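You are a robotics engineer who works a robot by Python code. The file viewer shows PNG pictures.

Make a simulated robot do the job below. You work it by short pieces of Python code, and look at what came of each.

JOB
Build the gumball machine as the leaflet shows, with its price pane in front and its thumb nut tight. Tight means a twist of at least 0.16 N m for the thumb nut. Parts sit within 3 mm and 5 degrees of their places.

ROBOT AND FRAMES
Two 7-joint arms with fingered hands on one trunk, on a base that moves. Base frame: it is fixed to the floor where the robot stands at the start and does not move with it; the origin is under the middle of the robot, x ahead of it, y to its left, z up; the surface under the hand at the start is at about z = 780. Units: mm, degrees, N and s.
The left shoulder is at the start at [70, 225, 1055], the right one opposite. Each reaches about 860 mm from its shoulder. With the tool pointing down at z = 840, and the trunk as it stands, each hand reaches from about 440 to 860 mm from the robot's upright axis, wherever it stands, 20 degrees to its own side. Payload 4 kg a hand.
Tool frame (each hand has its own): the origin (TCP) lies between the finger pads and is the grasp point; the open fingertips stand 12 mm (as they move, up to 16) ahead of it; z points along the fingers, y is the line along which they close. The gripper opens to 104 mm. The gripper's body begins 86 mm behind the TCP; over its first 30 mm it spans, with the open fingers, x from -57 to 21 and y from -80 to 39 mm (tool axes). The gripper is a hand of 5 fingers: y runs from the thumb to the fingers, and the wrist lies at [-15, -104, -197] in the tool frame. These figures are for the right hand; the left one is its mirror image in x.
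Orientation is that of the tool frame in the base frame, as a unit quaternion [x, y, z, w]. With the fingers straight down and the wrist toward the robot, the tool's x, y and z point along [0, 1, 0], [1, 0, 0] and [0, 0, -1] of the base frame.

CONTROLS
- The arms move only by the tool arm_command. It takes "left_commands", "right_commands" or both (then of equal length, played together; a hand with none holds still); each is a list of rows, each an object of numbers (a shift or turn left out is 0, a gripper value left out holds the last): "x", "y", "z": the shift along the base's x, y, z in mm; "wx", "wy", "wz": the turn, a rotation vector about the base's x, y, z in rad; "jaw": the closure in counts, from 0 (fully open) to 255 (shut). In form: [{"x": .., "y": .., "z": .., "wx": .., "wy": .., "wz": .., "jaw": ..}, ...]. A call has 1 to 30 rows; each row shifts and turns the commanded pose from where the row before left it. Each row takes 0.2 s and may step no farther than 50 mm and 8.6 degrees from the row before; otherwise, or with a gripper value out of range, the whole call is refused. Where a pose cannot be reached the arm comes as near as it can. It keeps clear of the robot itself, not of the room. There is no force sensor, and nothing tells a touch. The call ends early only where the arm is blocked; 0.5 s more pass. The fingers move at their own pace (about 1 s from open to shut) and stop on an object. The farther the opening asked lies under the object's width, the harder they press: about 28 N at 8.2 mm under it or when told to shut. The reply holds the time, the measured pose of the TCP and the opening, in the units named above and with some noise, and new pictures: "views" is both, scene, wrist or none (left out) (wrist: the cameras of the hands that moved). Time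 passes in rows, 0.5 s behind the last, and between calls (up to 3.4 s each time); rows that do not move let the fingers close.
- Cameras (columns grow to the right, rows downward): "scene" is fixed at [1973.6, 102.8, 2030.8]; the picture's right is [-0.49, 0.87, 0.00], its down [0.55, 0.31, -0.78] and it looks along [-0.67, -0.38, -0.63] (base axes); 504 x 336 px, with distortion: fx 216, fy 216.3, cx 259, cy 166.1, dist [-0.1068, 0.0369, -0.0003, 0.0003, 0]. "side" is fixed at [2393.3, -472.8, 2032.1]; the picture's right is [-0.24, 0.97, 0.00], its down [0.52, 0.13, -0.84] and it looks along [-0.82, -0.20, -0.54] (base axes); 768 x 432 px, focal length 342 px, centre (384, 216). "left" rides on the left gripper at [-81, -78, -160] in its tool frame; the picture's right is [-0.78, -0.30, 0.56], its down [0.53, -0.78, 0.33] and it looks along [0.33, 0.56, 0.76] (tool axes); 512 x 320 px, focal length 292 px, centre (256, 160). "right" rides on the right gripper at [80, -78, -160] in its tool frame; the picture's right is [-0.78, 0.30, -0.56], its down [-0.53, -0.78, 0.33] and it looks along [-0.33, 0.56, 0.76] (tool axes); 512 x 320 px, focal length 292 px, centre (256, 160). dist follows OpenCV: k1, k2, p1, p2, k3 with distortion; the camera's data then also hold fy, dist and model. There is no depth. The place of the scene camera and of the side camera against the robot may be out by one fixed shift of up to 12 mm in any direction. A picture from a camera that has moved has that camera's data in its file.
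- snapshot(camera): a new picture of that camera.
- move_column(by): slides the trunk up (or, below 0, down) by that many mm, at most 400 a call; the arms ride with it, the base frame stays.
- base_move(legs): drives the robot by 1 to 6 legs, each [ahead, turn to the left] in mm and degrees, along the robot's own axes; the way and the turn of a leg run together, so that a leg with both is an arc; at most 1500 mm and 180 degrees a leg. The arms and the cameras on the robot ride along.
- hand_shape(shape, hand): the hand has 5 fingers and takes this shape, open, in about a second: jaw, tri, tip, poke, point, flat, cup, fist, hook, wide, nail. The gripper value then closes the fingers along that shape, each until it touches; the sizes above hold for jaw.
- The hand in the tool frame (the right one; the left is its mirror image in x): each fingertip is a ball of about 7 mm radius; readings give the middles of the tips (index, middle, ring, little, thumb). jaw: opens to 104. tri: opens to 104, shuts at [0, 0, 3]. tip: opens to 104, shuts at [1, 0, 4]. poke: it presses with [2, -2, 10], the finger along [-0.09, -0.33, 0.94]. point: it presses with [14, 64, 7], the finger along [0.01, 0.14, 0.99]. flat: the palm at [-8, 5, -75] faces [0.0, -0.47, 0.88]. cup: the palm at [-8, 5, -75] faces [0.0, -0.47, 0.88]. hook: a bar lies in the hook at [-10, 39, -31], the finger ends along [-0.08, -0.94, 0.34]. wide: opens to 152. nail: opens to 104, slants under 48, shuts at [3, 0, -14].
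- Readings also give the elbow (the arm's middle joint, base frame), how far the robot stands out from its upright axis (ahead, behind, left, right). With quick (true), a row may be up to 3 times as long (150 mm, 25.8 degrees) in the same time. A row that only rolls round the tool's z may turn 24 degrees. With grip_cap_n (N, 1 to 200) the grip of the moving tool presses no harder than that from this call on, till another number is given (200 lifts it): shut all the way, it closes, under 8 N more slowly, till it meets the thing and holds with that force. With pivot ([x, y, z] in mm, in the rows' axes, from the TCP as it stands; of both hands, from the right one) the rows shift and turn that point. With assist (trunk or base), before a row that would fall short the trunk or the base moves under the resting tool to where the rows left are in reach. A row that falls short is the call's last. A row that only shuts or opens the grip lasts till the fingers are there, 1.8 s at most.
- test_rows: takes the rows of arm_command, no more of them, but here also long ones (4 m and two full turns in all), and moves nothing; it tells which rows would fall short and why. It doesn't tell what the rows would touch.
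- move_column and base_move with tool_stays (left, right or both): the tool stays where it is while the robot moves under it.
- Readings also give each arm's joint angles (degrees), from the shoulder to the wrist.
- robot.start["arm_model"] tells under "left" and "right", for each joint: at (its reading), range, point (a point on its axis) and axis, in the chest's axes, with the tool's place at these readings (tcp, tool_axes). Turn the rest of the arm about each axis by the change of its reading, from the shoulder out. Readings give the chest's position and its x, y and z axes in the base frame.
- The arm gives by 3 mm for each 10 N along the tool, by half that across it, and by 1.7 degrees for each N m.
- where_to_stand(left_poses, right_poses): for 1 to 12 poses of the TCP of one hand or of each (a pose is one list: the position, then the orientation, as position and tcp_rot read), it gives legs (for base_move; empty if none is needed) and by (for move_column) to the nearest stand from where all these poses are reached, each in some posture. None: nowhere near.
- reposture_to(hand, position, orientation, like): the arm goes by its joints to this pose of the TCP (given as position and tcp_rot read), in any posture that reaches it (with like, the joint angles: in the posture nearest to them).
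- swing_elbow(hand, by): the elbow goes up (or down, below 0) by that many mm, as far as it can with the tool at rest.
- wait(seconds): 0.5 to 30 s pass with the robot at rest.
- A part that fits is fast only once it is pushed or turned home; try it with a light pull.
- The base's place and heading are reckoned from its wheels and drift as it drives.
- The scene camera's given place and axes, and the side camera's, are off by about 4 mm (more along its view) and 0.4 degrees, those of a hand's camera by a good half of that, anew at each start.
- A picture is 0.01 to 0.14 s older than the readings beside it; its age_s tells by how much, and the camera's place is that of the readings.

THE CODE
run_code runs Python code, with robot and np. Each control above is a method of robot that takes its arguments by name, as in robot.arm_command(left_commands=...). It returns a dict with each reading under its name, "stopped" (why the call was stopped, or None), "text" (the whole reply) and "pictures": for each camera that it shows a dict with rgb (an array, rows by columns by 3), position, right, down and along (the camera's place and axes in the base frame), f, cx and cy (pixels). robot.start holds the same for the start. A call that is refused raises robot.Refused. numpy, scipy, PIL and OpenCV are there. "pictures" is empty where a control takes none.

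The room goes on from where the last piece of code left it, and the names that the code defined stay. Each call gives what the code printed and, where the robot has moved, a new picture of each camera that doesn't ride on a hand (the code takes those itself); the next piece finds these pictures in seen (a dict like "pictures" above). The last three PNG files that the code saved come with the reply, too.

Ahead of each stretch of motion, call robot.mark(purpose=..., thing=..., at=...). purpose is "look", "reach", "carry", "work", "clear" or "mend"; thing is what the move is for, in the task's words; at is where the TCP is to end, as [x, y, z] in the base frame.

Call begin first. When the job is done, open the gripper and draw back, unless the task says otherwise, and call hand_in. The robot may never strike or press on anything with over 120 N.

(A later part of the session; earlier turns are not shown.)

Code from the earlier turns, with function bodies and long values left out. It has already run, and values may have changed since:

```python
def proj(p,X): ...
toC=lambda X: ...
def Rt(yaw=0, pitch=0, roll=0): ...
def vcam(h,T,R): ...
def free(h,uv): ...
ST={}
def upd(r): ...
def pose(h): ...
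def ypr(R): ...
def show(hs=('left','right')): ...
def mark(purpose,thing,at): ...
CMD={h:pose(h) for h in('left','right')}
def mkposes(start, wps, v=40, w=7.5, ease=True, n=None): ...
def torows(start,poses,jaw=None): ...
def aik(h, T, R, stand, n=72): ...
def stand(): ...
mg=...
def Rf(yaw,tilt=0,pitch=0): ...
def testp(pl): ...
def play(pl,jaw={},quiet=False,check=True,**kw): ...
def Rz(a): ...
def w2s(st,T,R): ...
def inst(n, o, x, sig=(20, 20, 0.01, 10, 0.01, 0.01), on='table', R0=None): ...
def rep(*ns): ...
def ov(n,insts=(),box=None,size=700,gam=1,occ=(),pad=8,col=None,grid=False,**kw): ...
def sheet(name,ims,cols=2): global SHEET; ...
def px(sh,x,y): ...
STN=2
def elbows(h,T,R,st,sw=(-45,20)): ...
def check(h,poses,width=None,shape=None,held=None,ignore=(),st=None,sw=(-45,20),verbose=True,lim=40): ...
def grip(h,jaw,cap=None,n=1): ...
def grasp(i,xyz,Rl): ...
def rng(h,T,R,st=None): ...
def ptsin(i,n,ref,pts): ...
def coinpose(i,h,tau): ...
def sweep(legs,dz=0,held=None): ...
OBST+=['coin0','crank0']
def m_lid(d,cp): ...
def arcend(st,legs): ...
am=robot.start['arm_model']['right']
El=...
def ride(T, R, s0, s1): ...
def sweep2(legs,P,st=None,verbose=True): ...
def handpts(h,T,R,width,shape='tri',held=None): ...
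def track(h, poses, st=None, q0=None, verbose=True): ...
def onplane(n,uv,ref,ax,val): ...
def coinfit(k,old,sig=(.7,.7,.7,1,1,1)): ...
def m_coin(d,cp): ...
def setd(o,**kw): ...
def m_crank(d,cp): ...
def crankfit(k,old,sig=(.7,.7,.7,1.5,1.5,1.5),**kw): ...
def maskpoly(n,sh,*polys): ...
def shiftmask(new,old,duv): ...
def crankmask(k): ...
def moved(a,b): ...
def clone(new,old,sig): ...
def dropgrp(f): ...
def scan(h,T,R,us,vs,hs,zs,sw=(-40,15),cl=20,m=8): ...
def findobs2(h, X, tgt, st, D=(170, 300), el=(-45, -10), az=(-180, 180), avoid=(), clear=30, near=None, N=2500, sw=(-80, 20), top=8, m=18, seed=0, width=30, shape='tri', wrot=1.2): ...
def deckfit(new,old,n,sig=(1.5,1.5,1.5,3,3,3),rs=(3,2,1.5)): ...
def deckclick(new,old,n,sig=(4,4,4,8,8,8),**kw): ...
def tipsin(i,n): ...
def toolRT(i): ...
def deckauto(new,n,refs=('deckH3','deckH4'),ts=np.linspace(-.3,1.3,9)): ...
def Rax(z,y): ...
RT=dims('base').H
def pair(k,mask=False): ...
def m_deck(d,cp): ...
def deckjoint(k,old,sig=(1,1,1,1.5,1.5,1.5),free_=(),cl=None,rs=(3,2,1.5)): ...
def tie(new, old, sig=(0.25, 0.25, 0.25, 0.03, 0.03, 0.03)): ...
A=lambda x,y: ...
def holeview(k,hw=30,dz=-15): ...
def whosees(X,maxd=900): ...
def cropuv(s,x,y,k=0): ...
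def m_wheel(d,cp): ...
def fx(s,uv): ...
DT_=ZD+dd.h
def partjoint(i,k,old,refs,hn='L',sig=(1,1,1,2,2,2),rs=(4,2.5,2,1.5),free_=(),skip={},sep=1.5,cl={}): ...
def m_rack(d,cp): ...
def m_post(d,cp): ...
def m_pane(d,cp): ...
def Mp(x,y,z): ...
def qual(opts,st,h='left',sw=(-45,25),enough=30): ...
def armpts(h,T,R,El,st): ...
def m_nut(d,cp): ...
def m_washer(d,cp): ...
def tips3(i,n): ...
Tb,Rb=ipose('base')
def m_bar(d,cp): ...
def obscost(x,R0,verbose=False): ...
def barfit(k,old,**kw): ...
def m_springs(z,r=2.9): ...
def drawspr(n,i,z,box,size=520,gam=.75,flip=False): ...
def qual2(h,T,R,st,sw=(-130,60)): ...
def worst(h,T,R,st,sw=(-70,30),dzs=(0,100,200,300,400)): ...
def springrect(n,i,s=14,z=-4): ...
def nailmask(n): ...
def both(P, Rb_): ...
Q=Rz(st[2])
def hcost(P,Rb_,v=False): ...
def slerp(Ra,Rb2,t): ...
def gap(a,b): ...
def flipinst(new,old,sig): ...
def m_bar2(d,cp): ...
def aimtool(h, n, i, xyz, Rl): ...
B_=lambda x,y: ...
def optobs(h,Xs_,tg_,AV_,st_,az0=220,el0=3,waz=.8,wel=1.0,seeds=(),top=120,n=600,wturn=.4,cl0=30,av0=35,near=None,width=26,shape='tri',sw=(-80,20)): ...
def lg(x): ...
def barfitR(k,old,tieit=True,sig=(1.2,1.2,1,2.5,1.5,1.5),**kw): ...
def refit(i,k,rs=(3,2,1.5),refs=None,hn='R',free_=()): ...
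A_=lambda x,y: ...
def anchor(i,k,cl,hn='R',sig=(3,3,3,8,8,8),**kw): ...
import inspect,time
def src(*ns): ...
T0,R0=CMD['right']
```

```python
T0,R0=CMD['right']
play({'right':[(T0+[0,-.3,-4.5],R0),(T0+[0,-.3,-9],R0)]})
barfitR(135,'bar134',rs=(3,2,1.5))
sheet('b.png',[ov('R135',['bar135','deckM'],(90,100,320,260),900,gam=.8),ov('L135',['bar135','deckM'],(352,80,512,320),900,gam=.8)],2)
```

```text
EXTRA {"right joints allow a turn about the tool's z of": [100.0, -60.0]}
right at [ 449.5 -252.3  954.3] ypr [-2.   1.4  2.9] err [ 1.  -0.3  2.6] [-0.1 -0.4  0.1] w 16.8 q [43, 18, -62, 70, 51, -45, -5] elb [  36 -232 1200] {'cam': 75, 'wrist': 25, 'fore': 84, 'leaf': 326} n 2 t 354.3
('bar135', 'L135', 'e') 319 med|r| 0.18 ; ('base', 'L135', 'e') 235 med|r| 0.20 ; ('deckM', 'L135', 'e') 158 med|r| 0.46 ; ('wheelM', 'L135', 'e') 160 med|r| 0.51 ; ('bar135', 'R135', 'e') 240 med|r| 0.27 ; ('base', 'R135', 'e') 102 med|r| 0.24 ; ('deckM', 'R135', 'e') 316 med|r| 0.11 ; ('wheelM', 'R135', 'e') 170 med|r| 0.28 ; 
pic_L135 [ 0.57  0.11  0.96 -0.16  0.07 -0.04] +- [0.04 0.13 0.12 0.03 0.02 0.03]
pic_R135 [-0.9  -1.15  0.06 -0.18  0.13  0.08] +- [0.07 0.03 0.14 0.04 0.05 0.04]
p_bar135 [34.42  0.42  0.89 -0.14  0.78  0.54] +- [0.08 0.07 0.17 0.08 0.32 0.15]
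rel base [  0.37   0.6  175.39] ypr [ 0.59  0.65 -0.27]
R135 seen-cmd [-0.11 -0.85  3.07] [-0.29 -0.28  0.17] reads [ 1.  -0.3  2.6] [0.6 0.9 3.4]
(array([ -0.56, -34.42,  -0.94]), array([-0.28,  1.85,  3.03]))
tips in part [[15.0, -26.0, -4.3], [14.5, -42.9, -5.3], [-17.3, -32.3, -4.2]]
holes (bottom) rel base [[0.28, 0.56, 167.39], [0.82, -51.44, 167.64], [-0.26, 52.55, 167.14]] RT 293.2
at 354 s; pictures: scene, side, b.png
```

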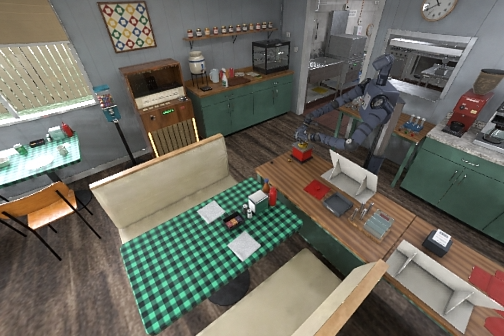

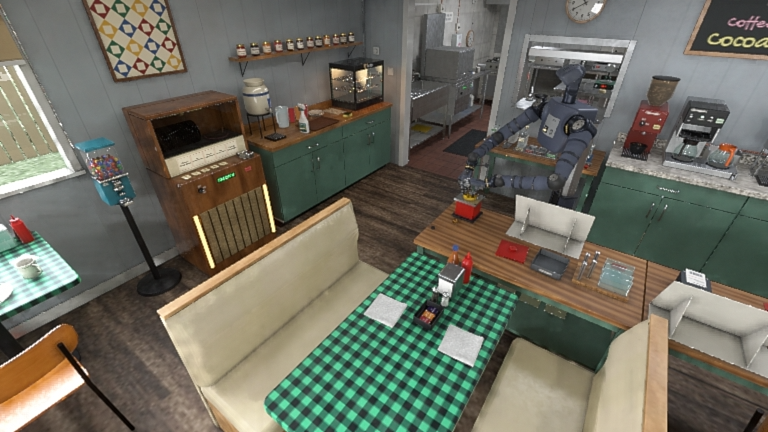

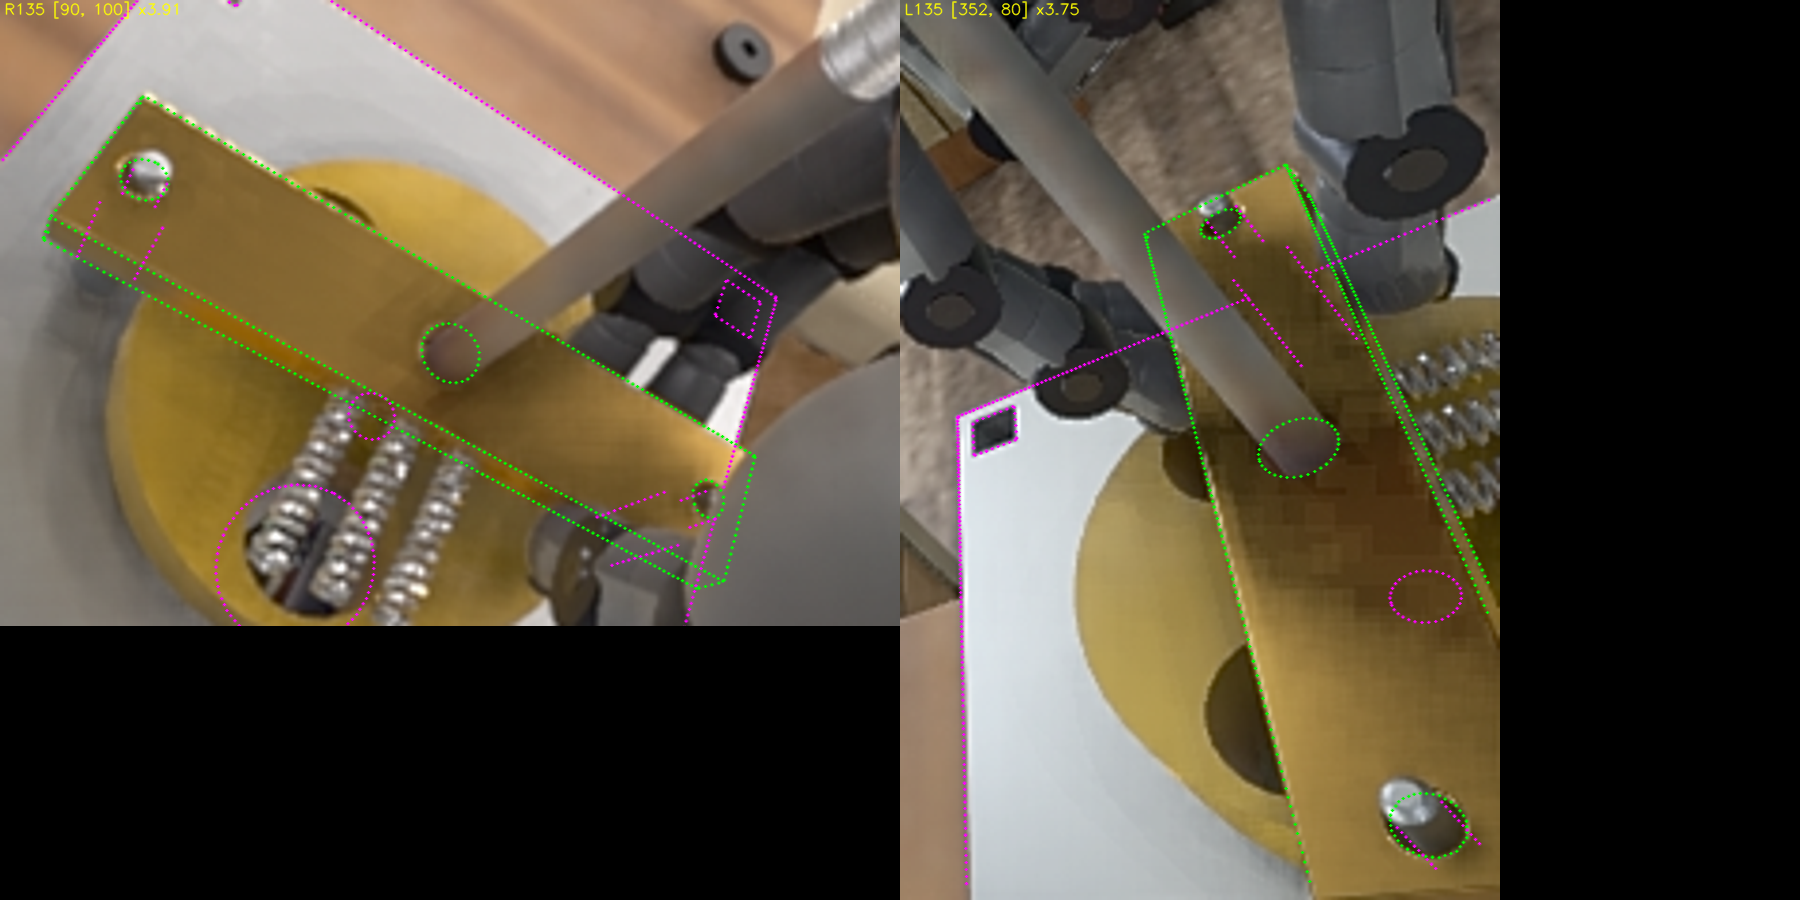

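```python
inst('barM','bar',[0,0,175.0,0.3,0,0],(.5,.5,1.5,.5,.3,.3),on='base');OBST.append('barM')
st=stand();print(st)
PT=DT_+108.5;zD=780+DT_;zP=780+PT
SK={'FR':(-66.2,-66.2),'FL':(-66.2,66.2),'BR':(66.2,-66.2),'BL':(66.2,66.2)}
for i in ['postNL','postNR','postFL','postFR']:
    rep('p_'+i)
    for yaw in (0,-90):
        for pitch in (0,15,30):
            T,R=grasp(i,(0,0,96),Rt(yaw,pitch));r=check('left',[(T,R)],width=45,shape='tip',ignore=(i,),verbose=False)
            print('  ',yaw,pitch,rng('left',T,R),r)
for k,(x,y) in SK.items():
    for yaw in (0,-90):
        for pitch in (0,15,30):
            T,R=w2s(STN,Mp(x,y,zD+96),Rb@Rt(yaw,pitch));r=check('left',[(T,R)],width=18,shape='tip',verbose=False)
            print(k,yaw,pitch,rng('left',T,R),r)
```

```text
(np.float64(71.02710027197693), np.float64(193.38906646176906), -48.0, np.float64(1428.2))
p_postNL [-65.65 -60.82  17.47   0.48   0.11  -0.01] +- [0.34 0.33 0.1  0.74 0.14 0.17]
   0 0 sw -127..15 best 30 at -112 q=[14, 8, 117, 89, 19, -78, -73] {'hand-leaf': (1, 0, 14), 'hand-postNR': (22, 0, 17), 'hand-postFL': (32, 0, 18), 'hand-pane0': (34, 0, 20), 'hand-pane1': (36, 0, 19), 'arm-leaf': (28, 0, '')}
   0 15 sw -124..17 best 25 at -27 q=[-40, 3, 61, 87, 74, -25, -45] {'hand-leaf': (-20, 0, 14), 'hand-postNR': (23, 0, 17), 'hand-postFL': (38, 0, 17), 'hand-pane0': (34, 0, 20), 'arm-leaf': (32, 0, '')}
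   0 30 sw -122..42 best 23 at -100 q=[7, 1, 123, 80, 64, -70, -96] {'hand-leaf': (-9, 0, 14), 'hand-postNR': (24, 0, 16), 'hand-pane0': (35, 0, 20), 'arm-leaf': (37, 0, '')}
   -90 0 sw -126..46 best 29 at -21 q=[-36, 38, 53, 51, 90, -85, -120] {'hand-postNR': (12, 0, 19), 'hand-postFL': (36, 0, 20), 'hand-pane0': (13, 0, 11)}
   -90 15 none {'NOIK': [0], 'hand-postNR': (21, 0, 19), 'hand-postFL': (37, 0, 20), 'hand-pane0': (7, 0, 12), 'hand-pane1': (40, 0, 12)}
   -90 30 none {'NOIK': [0], 'hand-postNR': (29, 0, 16), 'hand-postFL': (37, 0, 20), 'hand-pane0': (-3, 0, 12), 'hand-pane1': (36, 0, 22)}
p_postNR [ -21.87 -101.03   17.47   -0.18    0.03    0.01] +- [0.46 0.37 0.1  0.75 0.16 0.18]
   0 0 sw -129..20 best 32 at -39 q=[-33, 12, 58, 89, 42, -45, -14] {'hand-leaf': (28, 0, 0), 'hand-postNL': (24, 0, 11), 'hand-postFL': (13, 0, 19), 'hand-postFR': (32, 0, 18), 'arm-leaf': (7, 0, '')}
   0 15 sw -128..29 best 28 at -30 q=[-38, 7, 54, 89, 57, -23, -26] {'hand-leaf': (-8, 0, 0), 'hand-postNL': (23, 0, 12), 'hand-postFL': (22, 0, 19), 'hand-postFR': (38, 0, 17), 'arm-leaf': (-16, 0, '')}
   0 30 sw -126..53 best 26 at -21 q=[-40, 6, 49, 82, -32, 11, 64] {'hand-leaf': (-11, 0, 14), 'hand-postNL': (15, 0, 22), 'hand-postFL': (26, 0, 16), 'arm-leaf': (-14, 0, '')}
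   -90 0 sw -125..47 best 33 at -20 q=[-31, 43, 44, 49, 93, -81, -116] {'hand-postNL': (25, 0, 12), 'hand-postFL': (28, 0, 11), 'hand-postFR': (36, 0, 20)}
   -90 15 none {'NOIK': [0], 'hand-postNL': (23, 0, 12), 'hand-postFL': (22, 0, 22), 'hand-postFR': (37, 0, 20), 'hand-pane1': (39, 0, 13)}
   -90 30 none {'NOIK': [0], 'hand-postNL': (23, 0, 12), 'hand-postFL': (13, 0, 22), 'hand-postFR': (37, 0, 20), 'hand-pane0': (39, 0, 13), 'hand-pane1': (21, 0, 13)}
p_postFL [ 22.41 -61.11  17.47   0.17  -0.07  -0.  ] +- [0.53 0.41 0.1  0.8  0.17 0.18]
   0 0 sw -128..29 best 40 at -53 q=[-23, 17, 68, 77, 44, -50, -28] {'hand-postNL': (33, 0, 12), 'hand-postNR': (21, 0, 12), 'hand-postFR': (21, 0, 17), 'hand-pane2': (34, 0, 20), 'hand-pane3': (36, 0, 19), 'arm-leaf': (31, 0, '')}
   0 15 sw -129..43 best 34 at -39 q=[-31, 14, 61, 77, 66, -28, -39] {'hand-postNL': (21, 0, 13), 'hand-postNR': (19, 0, 12), 'hand-postFR': (22, 0, 17), 'hand-pane2': (34, 0, 20), 'arm-leaf': (10, 0, '')}
   0 30 sw -128..-1 best 32 at -31 q=[-33, 12, 57, 71, 127, -18, -98] {'hand-leaf': (28, 0, 14), 'hand-postNL': (2, 0, 13), 'hand-postNR': (19, 0, 12), 'hand-postFR': (24, 0, 16), 'hand-pane1': (34, 0, 22), 'hand-pane2': (35, 0, 20), 'arm-leaf': (7, 0, '')}
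   -90 0 none {'NOIK': [0], 'hand-postNR': (26, 0, 17), 'hand-postFR': (12, 0, 19), 'hand-pane1': (39, 0, 12), 'hand-pane2': (12, 0, 11)}
   -90 15 none {'NOIK': [0], 'hand-postNR': (26, 0, 17), 'hand-postFR': (21, 0, 19), 'hand-pane1': (34, 0, 12), 'hand-pane2': (6, 0, 12), 'hand-pane3': (39, 0, 12)}
   -90 30 none {'NOIK': [0], 'hand-postNR': (27, 0, 16), 'hand-postFR': (29, 0, 19), 'hand-pane1': (32, 0, 12), 'hand-pane2': (-3, 0, 12), 'hand-pane3': (36, 0, 22)}
p_postFR [  66.26 -100.48   17.47   -0.82    0.15    0.03] +- [0.65 0.44 0.1  0.8  0.17 0.19]
   0 0 sw -128..59 best 44 at -53 q=[-20, 22, 60, 74, 39, -48, -20] {'hand-postNR': (33, 0, 12), 'hand-postFL': (24, 0, 11), 'arm-leaf': (26, 0, '')}
   0 15 sw -122..57 best 39 at -47 q=[-24, 16, 59, 76, 54, -29, -31] {'hand-postNR': (21, 0, 13), 'hand-postFL': (22, 0, 12), 'arm-leaf': (-11, 0, '')}
   0 30 sw -123..56 best 36 at -40 q=[-27, 13, 55, 71, 111, -15, -86] {'hand-leaf': (26, 0, 0), 'hand-postNR': (2, 0, 13), 'hand-postFL': (16, 0, 22), 'arm-leaf': (-29, 0, '')}
   -90 0 none {'NOIK': [0], 'hand-postFL': (25, 0, 12)}
   -90 15 none {'NOIK': [0], 'hand-postFL': (24, 0, 12), 'hand-pane3': (39, 0, 12)}
   -90 30 none {'NOIK': [0], 'hand-postFL': (24, 0, 12), 'hand-pane2': (40, 0, 13), 'hand-pane3': (21, 0, 13)}
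FR 0 0 sw -62..27 best 8 at -17 q=[62, -15, -91, 50, 32, -94, 116] {'hand-base': (40, 0, 8)}
FR 0 15 none {'NOIK': [0]}
FR 0 30 none {'NOIK': [0]}
FR -90 0 sw -101..48 best 33 at -11 q=[64, 11, -91, 75, 47, -45, 33] {}
FR -90 15 sw -107..42 best 40 at -17 q=[55, 17, -87, 83, 23, -35, 44] {'hand-base': (31, 0, 3)}
FR -90 30 sw -114..42 best 43 at -17 q=[50, 21, -88, 85, -14, -24, 75] {'hand-base': (16, 0, 5)}
FL 0 0 sw -101..48 best 22 at 18 q=[82, -1, -122, 91, 59, -90, 149] {}
FL 0 15 sw -100..42 best 13 at 19 q=[79, -9, -126, 87, 55, -102, 154] {}
FL 0 30 sw -106..28 best 10 at -83 q=[14, -12, -57, 78, -63, -105, 90] {'NOIK': [0]}
FL -90 0 sw -110..39 best 38 at -58 q=[21, 17, -45, 106, 25, -70, 5] {'hand-base': (40, 0, 8)}
FL -90 15 sw -116..40 best 34 at -71 q=[5, 13, -31, 109, 23, -55, -11] {}
FL -90 30 sw -115..34 best 35 at -70 q=[-2, 16, -29, 108, 34, -33, -22] {}
BR 0 0 sw -83..44 best 15 at -8 q=[68, -8, -93, 41, 37, -81, 105] {}
BR 0 15 sw -72..39 best 10 at -12 q=[63, -12, -92, 39, 19, -87, 111] {'hand-base': (31, 0, 3)}
BR 0 30 sw -40..-3 best 2 at -18 q=[57, -20, -91, 26, 0, -88, 114] {'NOIK': [0], 'hand-base': (16, 0, 5)}
BR -90 0 sw -107..49 best 37 at -2 q=[69, 15, -93, 58, 74, -36, 4] {}
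BR -90 15 sw -113..44 best 44 at -8 q=[61, 22, -87, 67, 59, -21, 10] {}
BR -90 30 sw -119..38 best 48 at -6 q=[56, 25, -88, 69, -13, -4, 79] {}
BL 0 0 sw -105..44 best 30 at 14 q=[79, 15, -115, 86, 49, -84, 130] {}
BL 0 15 sw -102..47 best 20 at 24 q=[82, 6, -126, 84, 46, -91, 142] {}
BL 0 30 sw -107..42 best 19 at -70 q=[22, -1, -49, 79, -51, -96, 88] {}
BL -90 0 sw -115..41 best 53 at -33 q=[38, 32, -53, 91, 49, -56, -1] {}
BL -90 15 sw -113..44 best 49 at -45 q=[22, 29, -36, 95, 48, -45, -15] {}
BL -90 30 sw -118..39 best 50 at -43 q=[15, 32, -34, 93, 65, -26, -33] {}
at 354 s; pictures: none, as the robot has not moved
```

```python
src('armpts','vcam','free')
def posth(dx=0,dy=0,dz=96): 
    t=np.linspace(-12,108,9);return np.c_[np.full(9,dx),np.full(9,dy),dz-t,np.full(9,12.4)]
AV=[]
for k,(x,y) in SK.items():
    for dz in (0,40,90):
        T,R=Mp(x,y,zD+96+dz),Rb@Rt(-90,0);AV.append(handpts('left',T,R,40,'tip',posth()))
        e=elbows('left',T,R,st)
        t=np.linspace(0,1,6)[:,None,None];P=(e[1]+(e[2][::3]-e[1])*t).reshape(-1,3);AV.append(np.c_[P,np.full(len(P),50.)])
AVp=np.vstack(AV);print(AVp.shape)
Xs=np.array([Mp(x,y,zD) for x,y in SK.values()]+[Mp(x,y,zD+70) for x,y in SK.values()])
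Rw=Rax((.92,-.25,-.3),(.39,.65,.65));Tw=np.array([311,-314,1040.]);R2=Rax((.78,.16,-.61),(.58,.2,.79));T2=np.array([432,-335,1005.])
for T,R in ((Tw,Rw),(T2,R2)): c=vcam('right',T,R);print(c['position'].round(),proj(c,Xs).round().tolist(),free('right',proj(c,Xs)).round(),rng('right',T,R))
t0=time.time()
oo=optobs('right',Xs,Mp(0,0,zD+20),AVp,st,az0=245,el0=32,waz=.8,wel=1.5,seeds=[(Tw,Rw),(T2+[-60,-50,0],R2),(np.array([400,-380,1000.]),Rt(-10,35,0))],top=112,n=700,wturn=.4)
print(time.time()-t0)
```

```text
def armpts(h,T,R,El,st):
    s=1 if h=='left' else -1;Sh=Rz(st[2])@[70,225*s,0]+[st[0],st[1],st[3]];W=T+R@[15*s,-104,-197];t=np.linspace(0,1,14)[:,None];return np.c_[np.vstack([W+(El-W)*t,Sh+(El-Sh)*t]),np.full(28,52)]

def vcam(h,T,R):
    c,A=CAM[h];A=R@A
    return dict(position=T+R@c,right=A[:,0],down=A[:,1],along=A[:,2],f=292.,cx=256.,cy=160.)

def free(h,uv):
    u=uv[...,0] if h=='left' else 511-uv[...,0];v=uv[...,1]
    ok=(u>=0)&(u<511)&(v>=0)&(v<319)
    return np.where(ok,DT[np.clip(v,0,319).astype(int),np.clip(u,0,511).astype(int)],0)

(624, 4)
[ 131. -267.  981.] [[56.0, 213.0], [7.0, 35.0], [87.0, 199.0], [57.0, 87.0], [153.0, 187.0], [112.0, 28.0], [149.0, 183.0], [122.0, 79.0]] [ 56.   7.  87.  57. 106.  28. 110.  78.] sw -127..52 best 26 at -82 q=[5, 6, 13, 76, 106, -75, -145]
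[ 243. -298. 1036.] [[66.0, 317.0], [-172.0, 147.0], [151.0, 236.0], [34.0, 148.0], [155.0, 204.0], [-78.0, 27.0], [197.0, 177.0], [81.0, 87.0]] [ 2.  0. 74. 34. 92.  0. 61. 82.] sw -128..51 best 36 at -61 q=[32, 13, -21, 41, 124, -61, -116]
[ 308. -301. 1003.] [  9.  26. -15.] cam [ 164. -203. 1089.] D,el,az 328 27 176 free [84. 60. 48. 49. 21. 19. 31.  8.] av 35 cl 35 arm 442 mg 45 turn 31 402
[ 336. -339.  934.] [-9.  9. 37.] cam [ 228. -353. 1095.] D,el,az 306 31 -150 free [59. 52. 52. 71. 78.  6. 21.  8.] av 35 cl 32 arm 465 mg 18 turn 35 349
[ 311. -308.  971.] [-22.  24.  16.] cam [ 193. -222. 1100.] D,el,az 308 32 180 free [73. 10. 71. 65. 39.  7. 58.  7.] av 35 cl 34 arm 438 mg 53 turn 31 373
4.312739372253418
at 354 s; pictures: none, as the robot has not moved
```

```python
Xs=np.array([Mp(x,y,zD) for x,y in SK.values()]+[Mp(x,y,zD+45) for x,y in SK.values()])
seeds=[(o[1],o[2]) for o in oo]+[(oo[1][1]+[30,-40,30],Rz(20)@oo[1][2]),(oo[1][1]+[0,0,50],oo[1][2]),(oo[2][1]+[20,-60,20],Rz(25)@oo[2][2])]
oo2=optobs('right',Xs,Mp(0,0,zD),AVp,st,az0=235,el0=42,waz=.8,wel=3,seeds=seeds,top=112,n=1500,wturn=.3)
for o in oo2: print(rng('right',o[1],o[2]),[round(float(np.degrees(np.arcsin((lambda d:d[2]/np.linalg.norm(d))(vcam('right',o[1],o[2])['position']-X))))) for X in Xs[:4]])
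```

```text
[ 304. -301.  990.] [-23.  16.   9.] cam [ 214. -205. 1133.] D,el,az 323 42 176 free [71. 15. 80. 47. 48. 14. 59.  6.] av 35 cl 34 arm 430 mg 43 turn 25 379
[ 352. -348.  949.] [-5.  1. 31.] cam [ 270. -356. 1125.] D,el,az 308 42 -144 free [73. 40. 59. 50. 75.  7. 38. 10.] av 36 cl 35 arm 466 mg 18 turn 28 332
[ 306. -286.  940.] [-36.   2.  29.] cam [ 236. -241. 1116.] D,el,az 296 42 -175 free [33. 44. 48. 55. 43.  9.  7. 12.] av 36 cl 34 arm 425 mg 55 turn 42 349
[ 362. -348.  958.] [-7.  4. 34.] cam [ 270. -362. 1129.] D,el,az 313 42 -143 free [79. 39. 45. 79. 83.  7. 63. 43.] av 35 cl 36 arm 468 mg 15 turn 32 338
[ 355. -349.  951.] [-5.  3. 32.] cam [ 269. -357. 1125.] D,el,az 309 42 -144 free [76. 38. 54. 57. 77.  6. 46. 18.] av 36 cl 36 arm 466 mg 17 turn 29 333
[ 356. -349.  950.] [-3.  2. 31.] cam [ 271. -356. 1125.] D,el,az 307 42 -144 free [76. 38. 54. 52. 76.  7. 43. 12.] av 35 cl 36 arm 465 mg 16 turn 28 331
sw -115..41 best 43 at 11 q=[59, 53, -103, 101, -7, -20, 92] [48, 49, 34, 35]
sw -127..52 best 35 at -7 q=[54, 26, -77, 38, 128, -54, -52] [57, 41, 39, 33]
sw -122..35 best 55 at 5 q=[48, 48, -90, 89, 42, -13, 62] [52, 48, 35, 34]
sw -126..53 best 33 at -14 q=[52, 24, -69, 35, 126, -57, -52] [57, 41, 39, 33]
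sw -127..52 best 35 at -14 q=[52, 25, -69, 37, 122, -56, -52] [56, 41, 39, 33]
sw -127..52 best 34 at -7 q=[55, 25, -77, 36, 129, -55, -54] [57, 41, 39, 33]
at 354 s; pictures: none, as the robot has not moved
```

```python
OBS_P=(oo2[1][1].round(),oo2[1][2])
T0,R0=CMD['right']
wr=[(T0+[0,-2,22],R0),(T0+[-25,-45,36],slerp(R0,OBS_P[1],.3)),OBS_P]
PR=mkposes(CMD['right'],wr,v=30,w=7)
check('right',PR,width=40,shape='tri',ignore=())
Tg,Rg=grasp('postNR',(0,0,96),Rt(-90,0));print(Tg,ypr(Rg))
wl=[(np.array([585,-130,1035.]),Rt(-80,24,4)),(np.array([610,160,1050.]),Rt(-85,5,0)),(np.array([628,430,1005.]),Rt(-90,0,0)),(Tg+[0,0,60],Rg)]
PL=mkposes(CMD['left'],wl,v=45,w=7)
check('left',PL,width=44,shape='nail',lim=60)
print(len(PR),len(PL),testp({'left':PL}),testp({'right':PR}))
print([round(gap(handpts('left',*PL[min(k,len(PL)-1)],44,'nail'),handpts('right',*PR[min(k,len(PR)-1)],40))) for k in range(8)])
track('left',PL)
```

```text
check 7 {'hand-base': (12, 0, 4), 'hand-deckM': (18, 0, 19), 'hand-wheelM': (19, 0, 16), 'hand-barM': (9, 0, 19)}
[637.25 517.74 893.6 ] [-90.22  -0.03  -0.01]
check 19 {'arm-leaf': (43, 0, ''), 'hand-postNR': (40, 18, 16), 'hand-postNL': (49, 18, 11), 'hand-postFL': (49, 18, 11)}
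7 19 True True
[59, 104, 169, 236, 303, 366, 414, 451]
[ 42  37 -74  88 -19 -25  74] 55 step 6 [ 546  275 1226] [ 557 -203 1012]
[ 46  45 -79  94  -9 -24  70] 49 step 9 [ 569  304 1259] [ 574 -167 1027]
[ 51  52 -84  99  -1 -22  68] 44 step 7 [ 584  333 1292] [ 586 -127 1035]
[ 53  59 -87 104   5 -20  64] 40 step 6 [ 588  364 1316] [ 592  -84 1039]
[ 56  66 -91 108  11 -17  59] 36 step 6 [ 587  394 1341] [ 596  -42 1043]
[ 60  72 -97 111  18 -14  53] 33 step 7 [ 583  421 1366] [ 600    1 1045]
[  69   78 -107  113   29  -11   42] 31 step 10 [ 575  446 1391] [ 602   44 1048]
[  78   84 -118  114   57   -9   14] 29 step 28 [ 562  472 1408] [ 605   87 1049]
[-28  89 -11 115  88 -13 -22] 29 step 107 [ 539  503 1411] [ 608  130 1050]
[-48  70  22 114  90 -34 -36] 18 step 32 [ 475  549 1345] [ 611  173 1050]
[-50  60  30 113  93 -45 -47] 16 step 10 [ 430  567 1315] [ 614  215 1048]
[-50  53  36 110  94 -54 -56] 15 step 9 [ 394  573 1294] [ 616  258 1043]
[-50  47  41 106  96 -61 -64] 15 step 8 [ 369  575 1280] [ 619  300 1036]
[-51  44  45 102  97 -66 -72] 15 step 7 [ 353  577 1275] [ 622  342 1028]
[-51  42  48  96  98 -71 -79] 15 step 7 [ 344  576 1269] [ 624  384 1018]
[-51  42  50  89 100 -74 -87] 14 step 7 [ 343  577 1271] [ 628  425 1006]
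[-49  42  50  80 101 -77 -95] 16 step 8 [ 346  574 1267] [631 465 990]
[ -46   44   49   69  101  -79 -103] 19 step 10 [ 358  568 1261] [635 500 966]
[ -44   44   48   63  101  -80 -108] 22 step 6 [ 367  562 1256] [637 518 954]
at 354 s; pictures: scene, side
```

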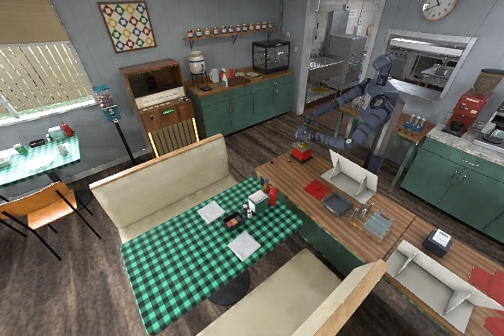

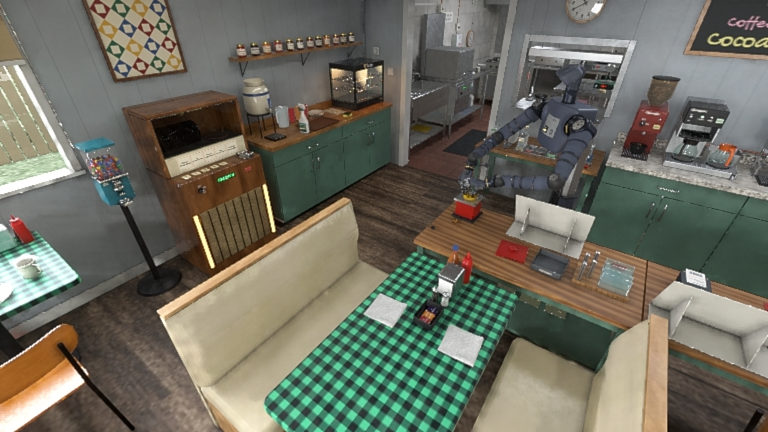

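```python
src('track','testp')
def swiv(h):
    T,R=pose(h);e=elbows(h,T,R,stand(),(-180,180));i=np.linalg.norm(e[2]-toC(ST[h+'_elbow']),axis=1).argmin();return round(float(e[4][i]))
print('swivel now',swiv('left'),swiv('right'))
wl=[(np.array([610,-130,1012.]),Rt(-80,24,4)),(np.array([715,150,985.]),Rt(-80,5,0)),(np.array([675,420,975.]),Rt(-86,0,0)),(Tg+[0,0,60],Rg)]
PL=mkposes(CMD['left'],wl,v=45,w=7)
check('left',PL,width=44,shape='nail',lim=60);track('left',PL)
print(robot.test_rows(left_commands=torows(CMD['left'],PL))['text'])
```

```text
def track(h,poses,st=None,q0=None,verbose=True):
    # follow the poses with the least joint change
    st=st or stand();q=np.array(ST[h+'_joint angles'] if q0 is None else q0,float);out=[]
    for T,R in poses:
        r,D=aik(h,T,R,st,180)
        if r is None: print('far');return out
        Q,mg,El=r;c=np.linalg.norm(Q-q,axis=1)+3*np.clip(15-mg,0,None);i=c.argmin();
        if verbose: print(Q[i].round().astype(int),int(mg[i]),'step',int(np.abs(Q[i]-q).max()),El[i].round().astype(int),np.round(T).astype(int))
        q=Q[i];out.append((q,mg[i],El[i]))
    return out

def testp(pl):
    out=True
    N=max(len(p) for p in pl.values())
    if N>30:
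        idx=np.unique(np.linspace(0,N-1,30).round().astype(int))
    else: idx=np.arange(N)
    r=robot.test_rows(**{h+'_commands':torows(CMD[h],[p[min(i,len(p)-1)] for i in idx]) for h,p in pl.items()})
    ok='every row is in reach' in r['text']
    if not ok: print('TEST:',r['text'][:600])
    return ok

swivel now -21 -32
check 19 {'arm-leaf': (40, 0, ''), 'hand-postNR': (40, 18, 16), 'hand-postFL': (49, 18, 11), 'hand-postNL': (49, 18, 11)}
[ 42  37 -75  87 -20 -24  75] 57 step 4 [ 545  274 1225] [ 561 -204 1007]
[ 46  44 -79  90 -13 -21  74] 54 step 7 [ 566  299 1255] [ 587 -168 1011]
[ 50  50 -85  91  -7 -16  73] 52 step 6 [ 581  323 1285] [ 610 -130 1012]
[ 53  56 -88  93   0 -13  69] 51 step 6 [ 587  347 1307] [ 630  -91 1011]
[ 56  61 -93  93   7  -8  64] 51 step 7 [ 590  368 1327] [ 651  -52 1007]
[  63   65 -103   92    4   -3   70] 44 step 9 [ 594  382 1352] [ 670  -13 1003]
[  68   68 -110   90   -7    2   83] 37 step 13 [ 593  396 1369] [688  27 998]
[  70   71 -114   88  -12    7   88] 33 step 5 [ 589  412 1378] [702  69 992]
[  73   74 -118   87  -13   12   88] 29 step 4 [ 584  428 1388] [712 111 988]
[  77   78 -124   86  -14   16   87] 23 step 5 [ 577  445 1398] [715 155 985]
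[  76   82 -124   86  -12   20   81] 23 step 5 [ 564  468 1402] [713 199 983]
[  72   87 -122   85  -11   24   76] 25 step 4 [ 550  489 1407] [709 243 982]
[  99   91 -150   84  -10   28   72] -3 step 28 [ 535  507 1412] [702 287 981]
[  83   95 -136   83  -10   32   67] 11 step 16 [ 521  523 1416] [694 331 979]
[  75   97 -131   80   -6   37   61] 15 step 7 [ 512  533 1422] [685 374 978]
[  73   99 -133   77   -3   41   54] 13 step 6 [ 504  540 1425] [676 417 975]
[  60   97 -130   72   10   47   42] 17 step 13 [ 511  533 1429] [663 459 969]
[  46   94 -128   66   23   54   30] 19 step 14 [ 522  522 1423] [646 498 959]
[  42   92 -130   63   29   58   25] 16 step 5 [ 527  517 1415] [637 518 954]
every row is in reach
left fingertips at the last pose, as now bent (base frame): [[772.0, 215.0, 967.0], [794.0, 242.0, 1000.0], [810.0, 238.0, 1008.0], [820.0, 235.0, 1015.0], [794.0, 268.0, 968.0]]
at 354 s; pictures: scene, side
```

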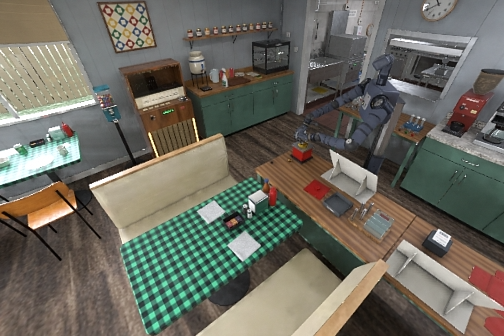

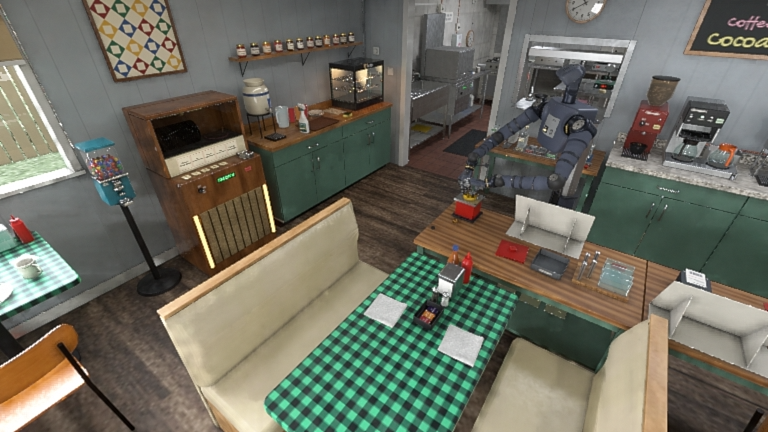

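```python
def atsw(h,poses,a0=-25,st=None):
    for T,R in poses:
        e=elbows(h,T,R,st or stand(),(-180,180))
        if e is None or not len(e[2]): print('none');continue
        i=np.abs(e[4]-a0).argmin();print(np.round(T).astype(int),ypr(R).round().astype(int),'sw',int(e[4][i]),e[3][i].round().astype(int),'mg',int(e[5][i]),e[2][i].round().astype(int))
for tilt in (0,-8,-12):
    for i in ['postFR','postFL','postNR','postNL']:
        T,R=grasp(i,(0,0,96),Rf(0,tilt));print(tilt,i,check('left',[(T,R)],width=40,shape='tip',ignore=(i,),verbose=False))
for k,(x,y) in SK.items():
    T,R=w2s(STN,Mp(x,y,zD+96),Rb@Rf(-90,-10));print(k,rng('left',T,R),check('left',[(T,R)],width=40,shape='tip',verbose=False))
Tg,Rg=grasp('postFR',(0,0,96),Rf(0,-10))
wl=[(np.array([610,-130,1012.]),Rt(-72,24,4)),(np.array([715,150,1000.]),Rt(-40,8,-3)),(np.array([730,400,985.]),Rf(-10,-8)),(Tg+[0,0,60],Rg)]
PL=mkposes(CMD['left'],wl,v=45,w=7);check('left',PL,width=44,shape='nail',lim=70);atsw('left',PL[::2]);o=track('left',PL,verbose=False);print(o[-1])
```

```text
0 postFR {'hand-postNR': (35, 0, 12), 'hand-postFL': (24, 0, 12), 'arm-leaf': (26, 0, '')}
0 postFL {'hand-postNL': (35, 0, 12), 'hand-postNR': (21, 0, 12), 'hand-postFR': (21, 0, 17), 'hand-pane2': (34, 0, 20), 'hand-pane3': (36, 0, 19), 'arm-leaf': (31, 0, '')}
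0 postNR {'hand-leaf': (28, 0, 0), 'hand-postNL': (25, 0, 12), 'hand-postFL': (13, 0, 19), 'hand-postFR': (32, 0, 18), 'arm-leaf': (7, 0, '')}
0 postNL {'hand-leaf': (1, 0, 14), 'hand-postNR': (22, 0, 17), 'hand-postFL': (32, 0, 18), 'hand-pane0': (34, 0, 20), 'hand-pane1': (36, 0, 19), 'arm-leaf': (28, 0, '')}
-8 postFR {'hand-postNR': (35, 0, 12), 'hand-postFL': (21, 0, 12), 'arm-leaf': (27, 0, '')}
-8 postFL {'hand-postNL': (35, 0, 12), 'hand-postNR': (24, 0, 12), 'hand-postFR': (23, 0, 17), 'hand-pane2': (28, 0, 20), 'hand-pane3': (31, 0, 19), 'arm-leaf': (38, 0, '')}
-8 postNR {'hand-postNL': (22, 0, 12), 'hand-postFL': (9, 0, 19), 'hand-postFR': (32, 0, 18), 'arm-leaf': (15, 0, '')}
-8 postNL {'hand-leaf': (8, 0, 14), 'hand-postNR': (23, 0, 17), 'hand-postFL': (32, 0, 18), 'hand-pane0': (28, 0, 20), 'hand-pane1': (31, 0, 19)}
-12 postFR {'hand-postNR': (35, 0, 12), 'hand-postFL': (20, 0, 12), 'arm-leaf': (32, 0, '')}
-12 postFL {'hand-postNL': (35, 0, 12), 'hand-postNR': (24, 0, 11), 'hand-postFR': (23, 0, 16), 'hand-pane2': (25, 0, 20), 'hand-pane3': (29, 0, 19)}
-12 postNR {'hand-postNL': (20, 0, 12), 'hand-postFL': (7, 0, 19), 'hand-postFR': (32, 0, 18), 'arm-leaf': (22, 0, '')}
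-12 postNL {'hand-leaf': (12, 0, 14), 'hand-postNR': (23, 0, 16), 'hand-postFL': (32, 0, 18), 'hand-pane0': (24, 0, 20), 'hand-pane1': (29, 0, 19)}
FR sw -98..51 best 35 at -8 q=[65, 12, -92, 72, 63, -38, 24] {'hand-base': (36, 0, 3)}
FL sw -107..42 best 42 at -55 q=[23, 19, -42, 102, 38, -68, 4] {'hand-base': (32, 0, 8)}
BR sw -121..36 best 36 at -1 q=[69, 14, -93, 50, 98, -36, -14] {}
BL sw -121..43 best 59 at -16 q=[51, 37, -71, 85, 71, -45, -2] {}
check 19 {'hand-deckM': (70, 0, 11), 'arm-leaf': (38, 0, ''), 'hand-postNR': (60, 18, 11), 'hand-postFL': (47, 18, 11), 'hand-postFR': (41, 18, 16)}
[ 561 -204 1007] [-77  30   6] sw -26 [ 33  34 -62  87 -13 -24  59] mg 56 [ 520  282 1196]
[ 609 -132 1012] [-72  24   4] sw -26 [ 25  41 -49  94  11 -27  36] mg 49 [ 520  341 1201]
[ 648  -54 1010] [-62  20   1] sw -27 [ 12  46 -32 100  20 -32  29] mg 44 [ 500  395 1199]
[ 683   26 1007] [-53  15  -1] sw -28 [ -1  47 -15 102  28 -37  23] mg 41 [ 473  438 1199]
[ 709  109 1002] [-44  10  -3] sw -21 [-12  51  -3 103  34 -38  25] mg 40 [ 460  482 1222]
[719 196 998] [-34   7  -4] sw -21 [-25  48  14 104  39 -41  21] mg 40 [ 419  514 1223]
[726 283 994] [-24   4  -6] sw -28 [-31  38  31 102  45 -47  12] mg 34 [ 366  520 1203]
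[730 370 988] [-14   1  -8] sw -27 [-36  35  41  98  50 -49   9] mg 30 [ 341  532 1208]
[729 456 974] [-6  0 -9] sw -25 [-40  34  48  89  58 -46   3] mg 26 [ 324  542 1215]
[725 518 954] [ -1   0 -10] sw -23 [-40  33  52  79  65 -43  -6] mg 25 [ 321  544 1217]
(array([ 102.29,  116.09, -151.1 ,   79.04,  -53.18,    2.2 ,  162.56]), np.float64(-4.098996002099739), array([ 421.77,  589.39, 1382.05]))
at 354 s; pictures: none, as the robot has not moved
```

```python
Tg,Rg=grasp('postFR',(0,0,96),Rt(0,0))
wl=[(np.array([610,-130,1012.]),Rt(-72,24,4)),(np.array([715,150,995.]),Rt(-42,8,0)),(np.array([730,400,980.]),Rt(-10,0,0)),(Tg+[0,0,55],Rg)]
PL=mkposes(CMD['left'],wl,v=45,w=7);check('left',PL,width=44,shape='nail',lim=70)
assert testp({'left':PL,'right':PR})
mark('clear','brush bar',OBS_P[0])
grip('right',155)
play({'right':PR[:2]},quiet=True) if False else None
mark('reach','post',Tg)
play({'left':PL,'right':PR})
print('swivel',swiv('left'),swiv('right'))
upd(robot.hand_shape(shape='tip',hand='left'));show()
pair(136)
sheet('a.png',[ov('R136',['barM','deckM'],(0,0,512,320),900,gam=.8),ov('L136',['postFR','rack','postFL','postNR'],(0,0,512,320),900,gam=.8)],1)
```

```text
check 19 {'hand-deckM': (70, 0, 11), 'arm-leaf': (38, 0, ''), 'hand-postNR': (57, 18, 11), 'hand-postFL': (43, 18, 11), 'hand-postFR': (36, 18, 16)}
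right w 40.6 [[8.6, 28.4, 3.9], [-9.5, 26.6, 4.4], [-25.3, -5.6, -56.8], [-35.9, -8.0, -62.7], [-0.1, -27.9, 2.9]] t 355.8 None {}
EXTRA {"left joints allow a turn about the tool's z of": [0.0, 0.0], "right joints allow a turn about the tool's z of": [130.0, -10.0]}
left at [722.8 516.9 950.3] ypr [-0.8  0.3  0.4] err [-2.6 -1.1  1.7] [ 0.2 -0.3  0. ] w 43.7 q [42, 97, -119, 85, -42, -20, 174] elb [ 515  528 1440] {'cam': 647, 'wrist': 723, 'fore': 715, 'leaf': 126} n 19 t 360.2
right at [ 350.6 -347.5  950.6] ypr [-4.4  1.4 31.2] err [-1.4  0.5  1.6] [-0.1 -0.1  0.1] w 40.5 q [45, 22, -45, 39, 98, -63, -47] elb [  23 -254 1218] {'cam': 213, 'wrist': 202, 'fore': 268, 'leaf': 501} n 19 t 360.2
swivel 92 -37
left [723.   516.66 950.  ] ypr [-0.84  0.19  0.29] w 91.2 q [41.8, 97.4, -118.4, 85.5, -42.0, -20.4, 173.6] elb [ 515.08  527.57 1440.5 ]
right [ 350.87 -347.35  950.3 ] ypr [-4.44  1.38 31.24] w 40.5 q [45.2, 21.9, -45.3, 38.8, 98.1, -63.2, -46.9] elb [  22.9  -253.69 1218.3 ]
t 361.1 chest [  71.42  192.68 1427.7 ] head -48.0 stopped None
at 364 s; pictures: scene, side, a.png
```

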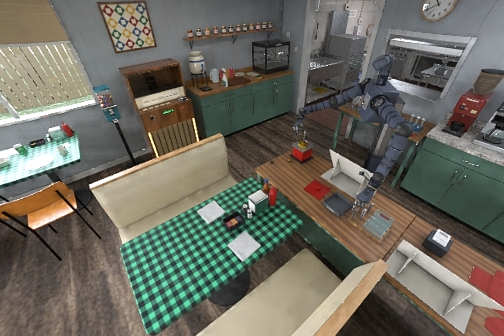

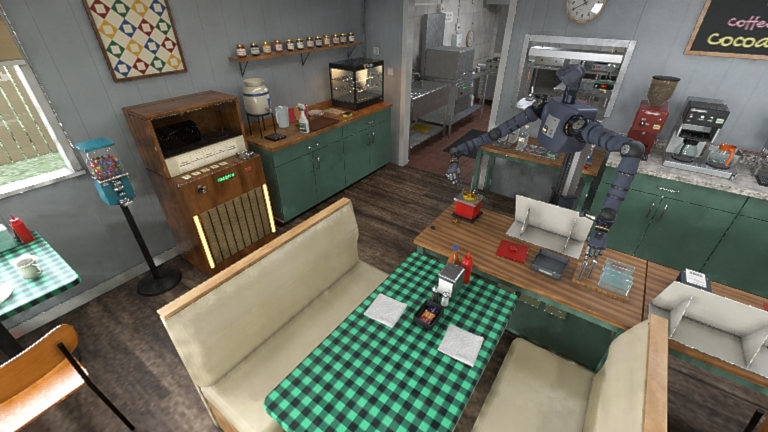

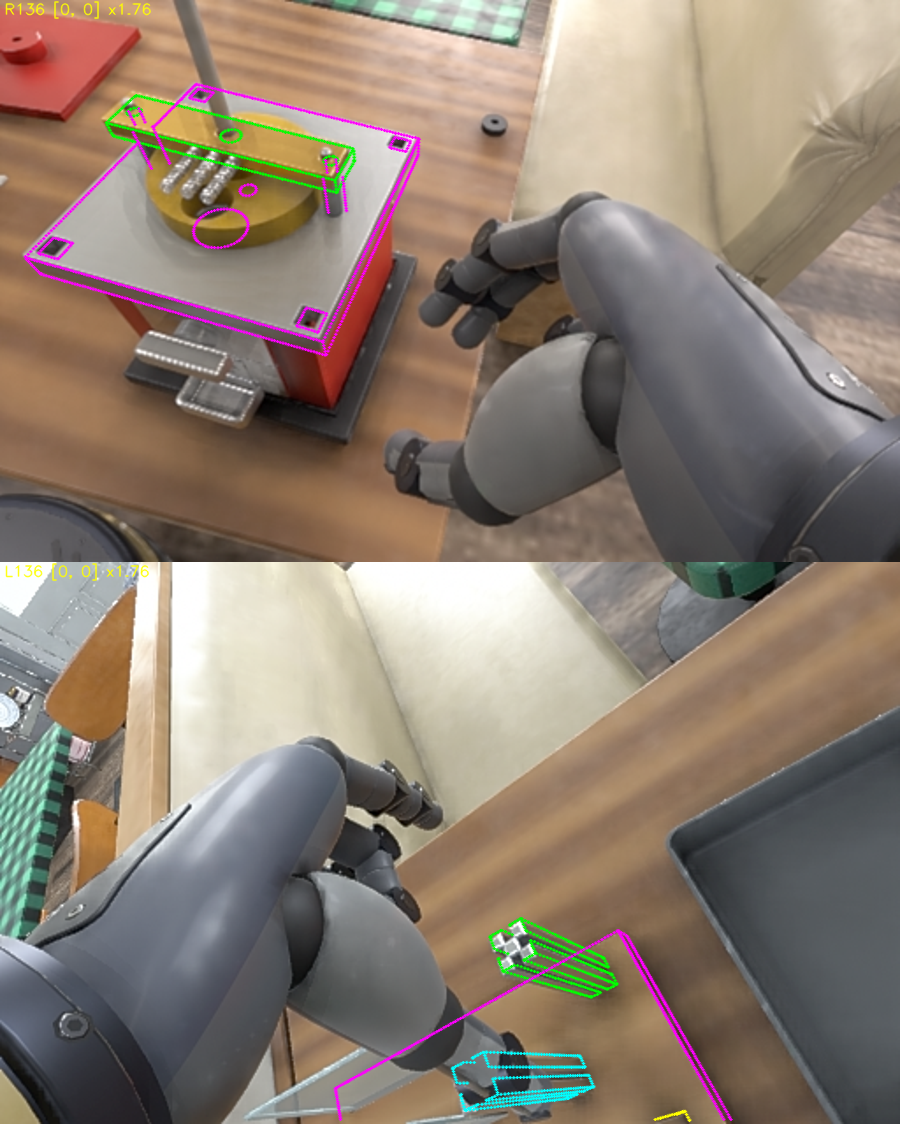

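```python
am=robot.start['arm_model']['left'];print([ (j.get('range')) for j in (am['joints'] if isinstance(am,dict) and 'joints' in am else am)] if True else am)
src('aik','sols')
T,R=pose('left');r,D=aik('left',T,R,stand(),48);Q,mg,El=r
for q,m,e in zip(Q,mg,El):
    if m>-5: print(q.round().astype(int),int(m),e.round().astype(int))
```

```text
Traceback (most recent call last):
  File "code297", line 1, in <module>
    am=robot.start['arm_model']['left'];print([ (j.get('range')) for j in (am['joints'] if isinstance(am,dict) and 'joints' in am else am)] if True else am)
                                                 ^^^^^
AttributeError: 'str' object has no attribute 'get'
at 364 s; pictures: none, as the robot has not moved
```

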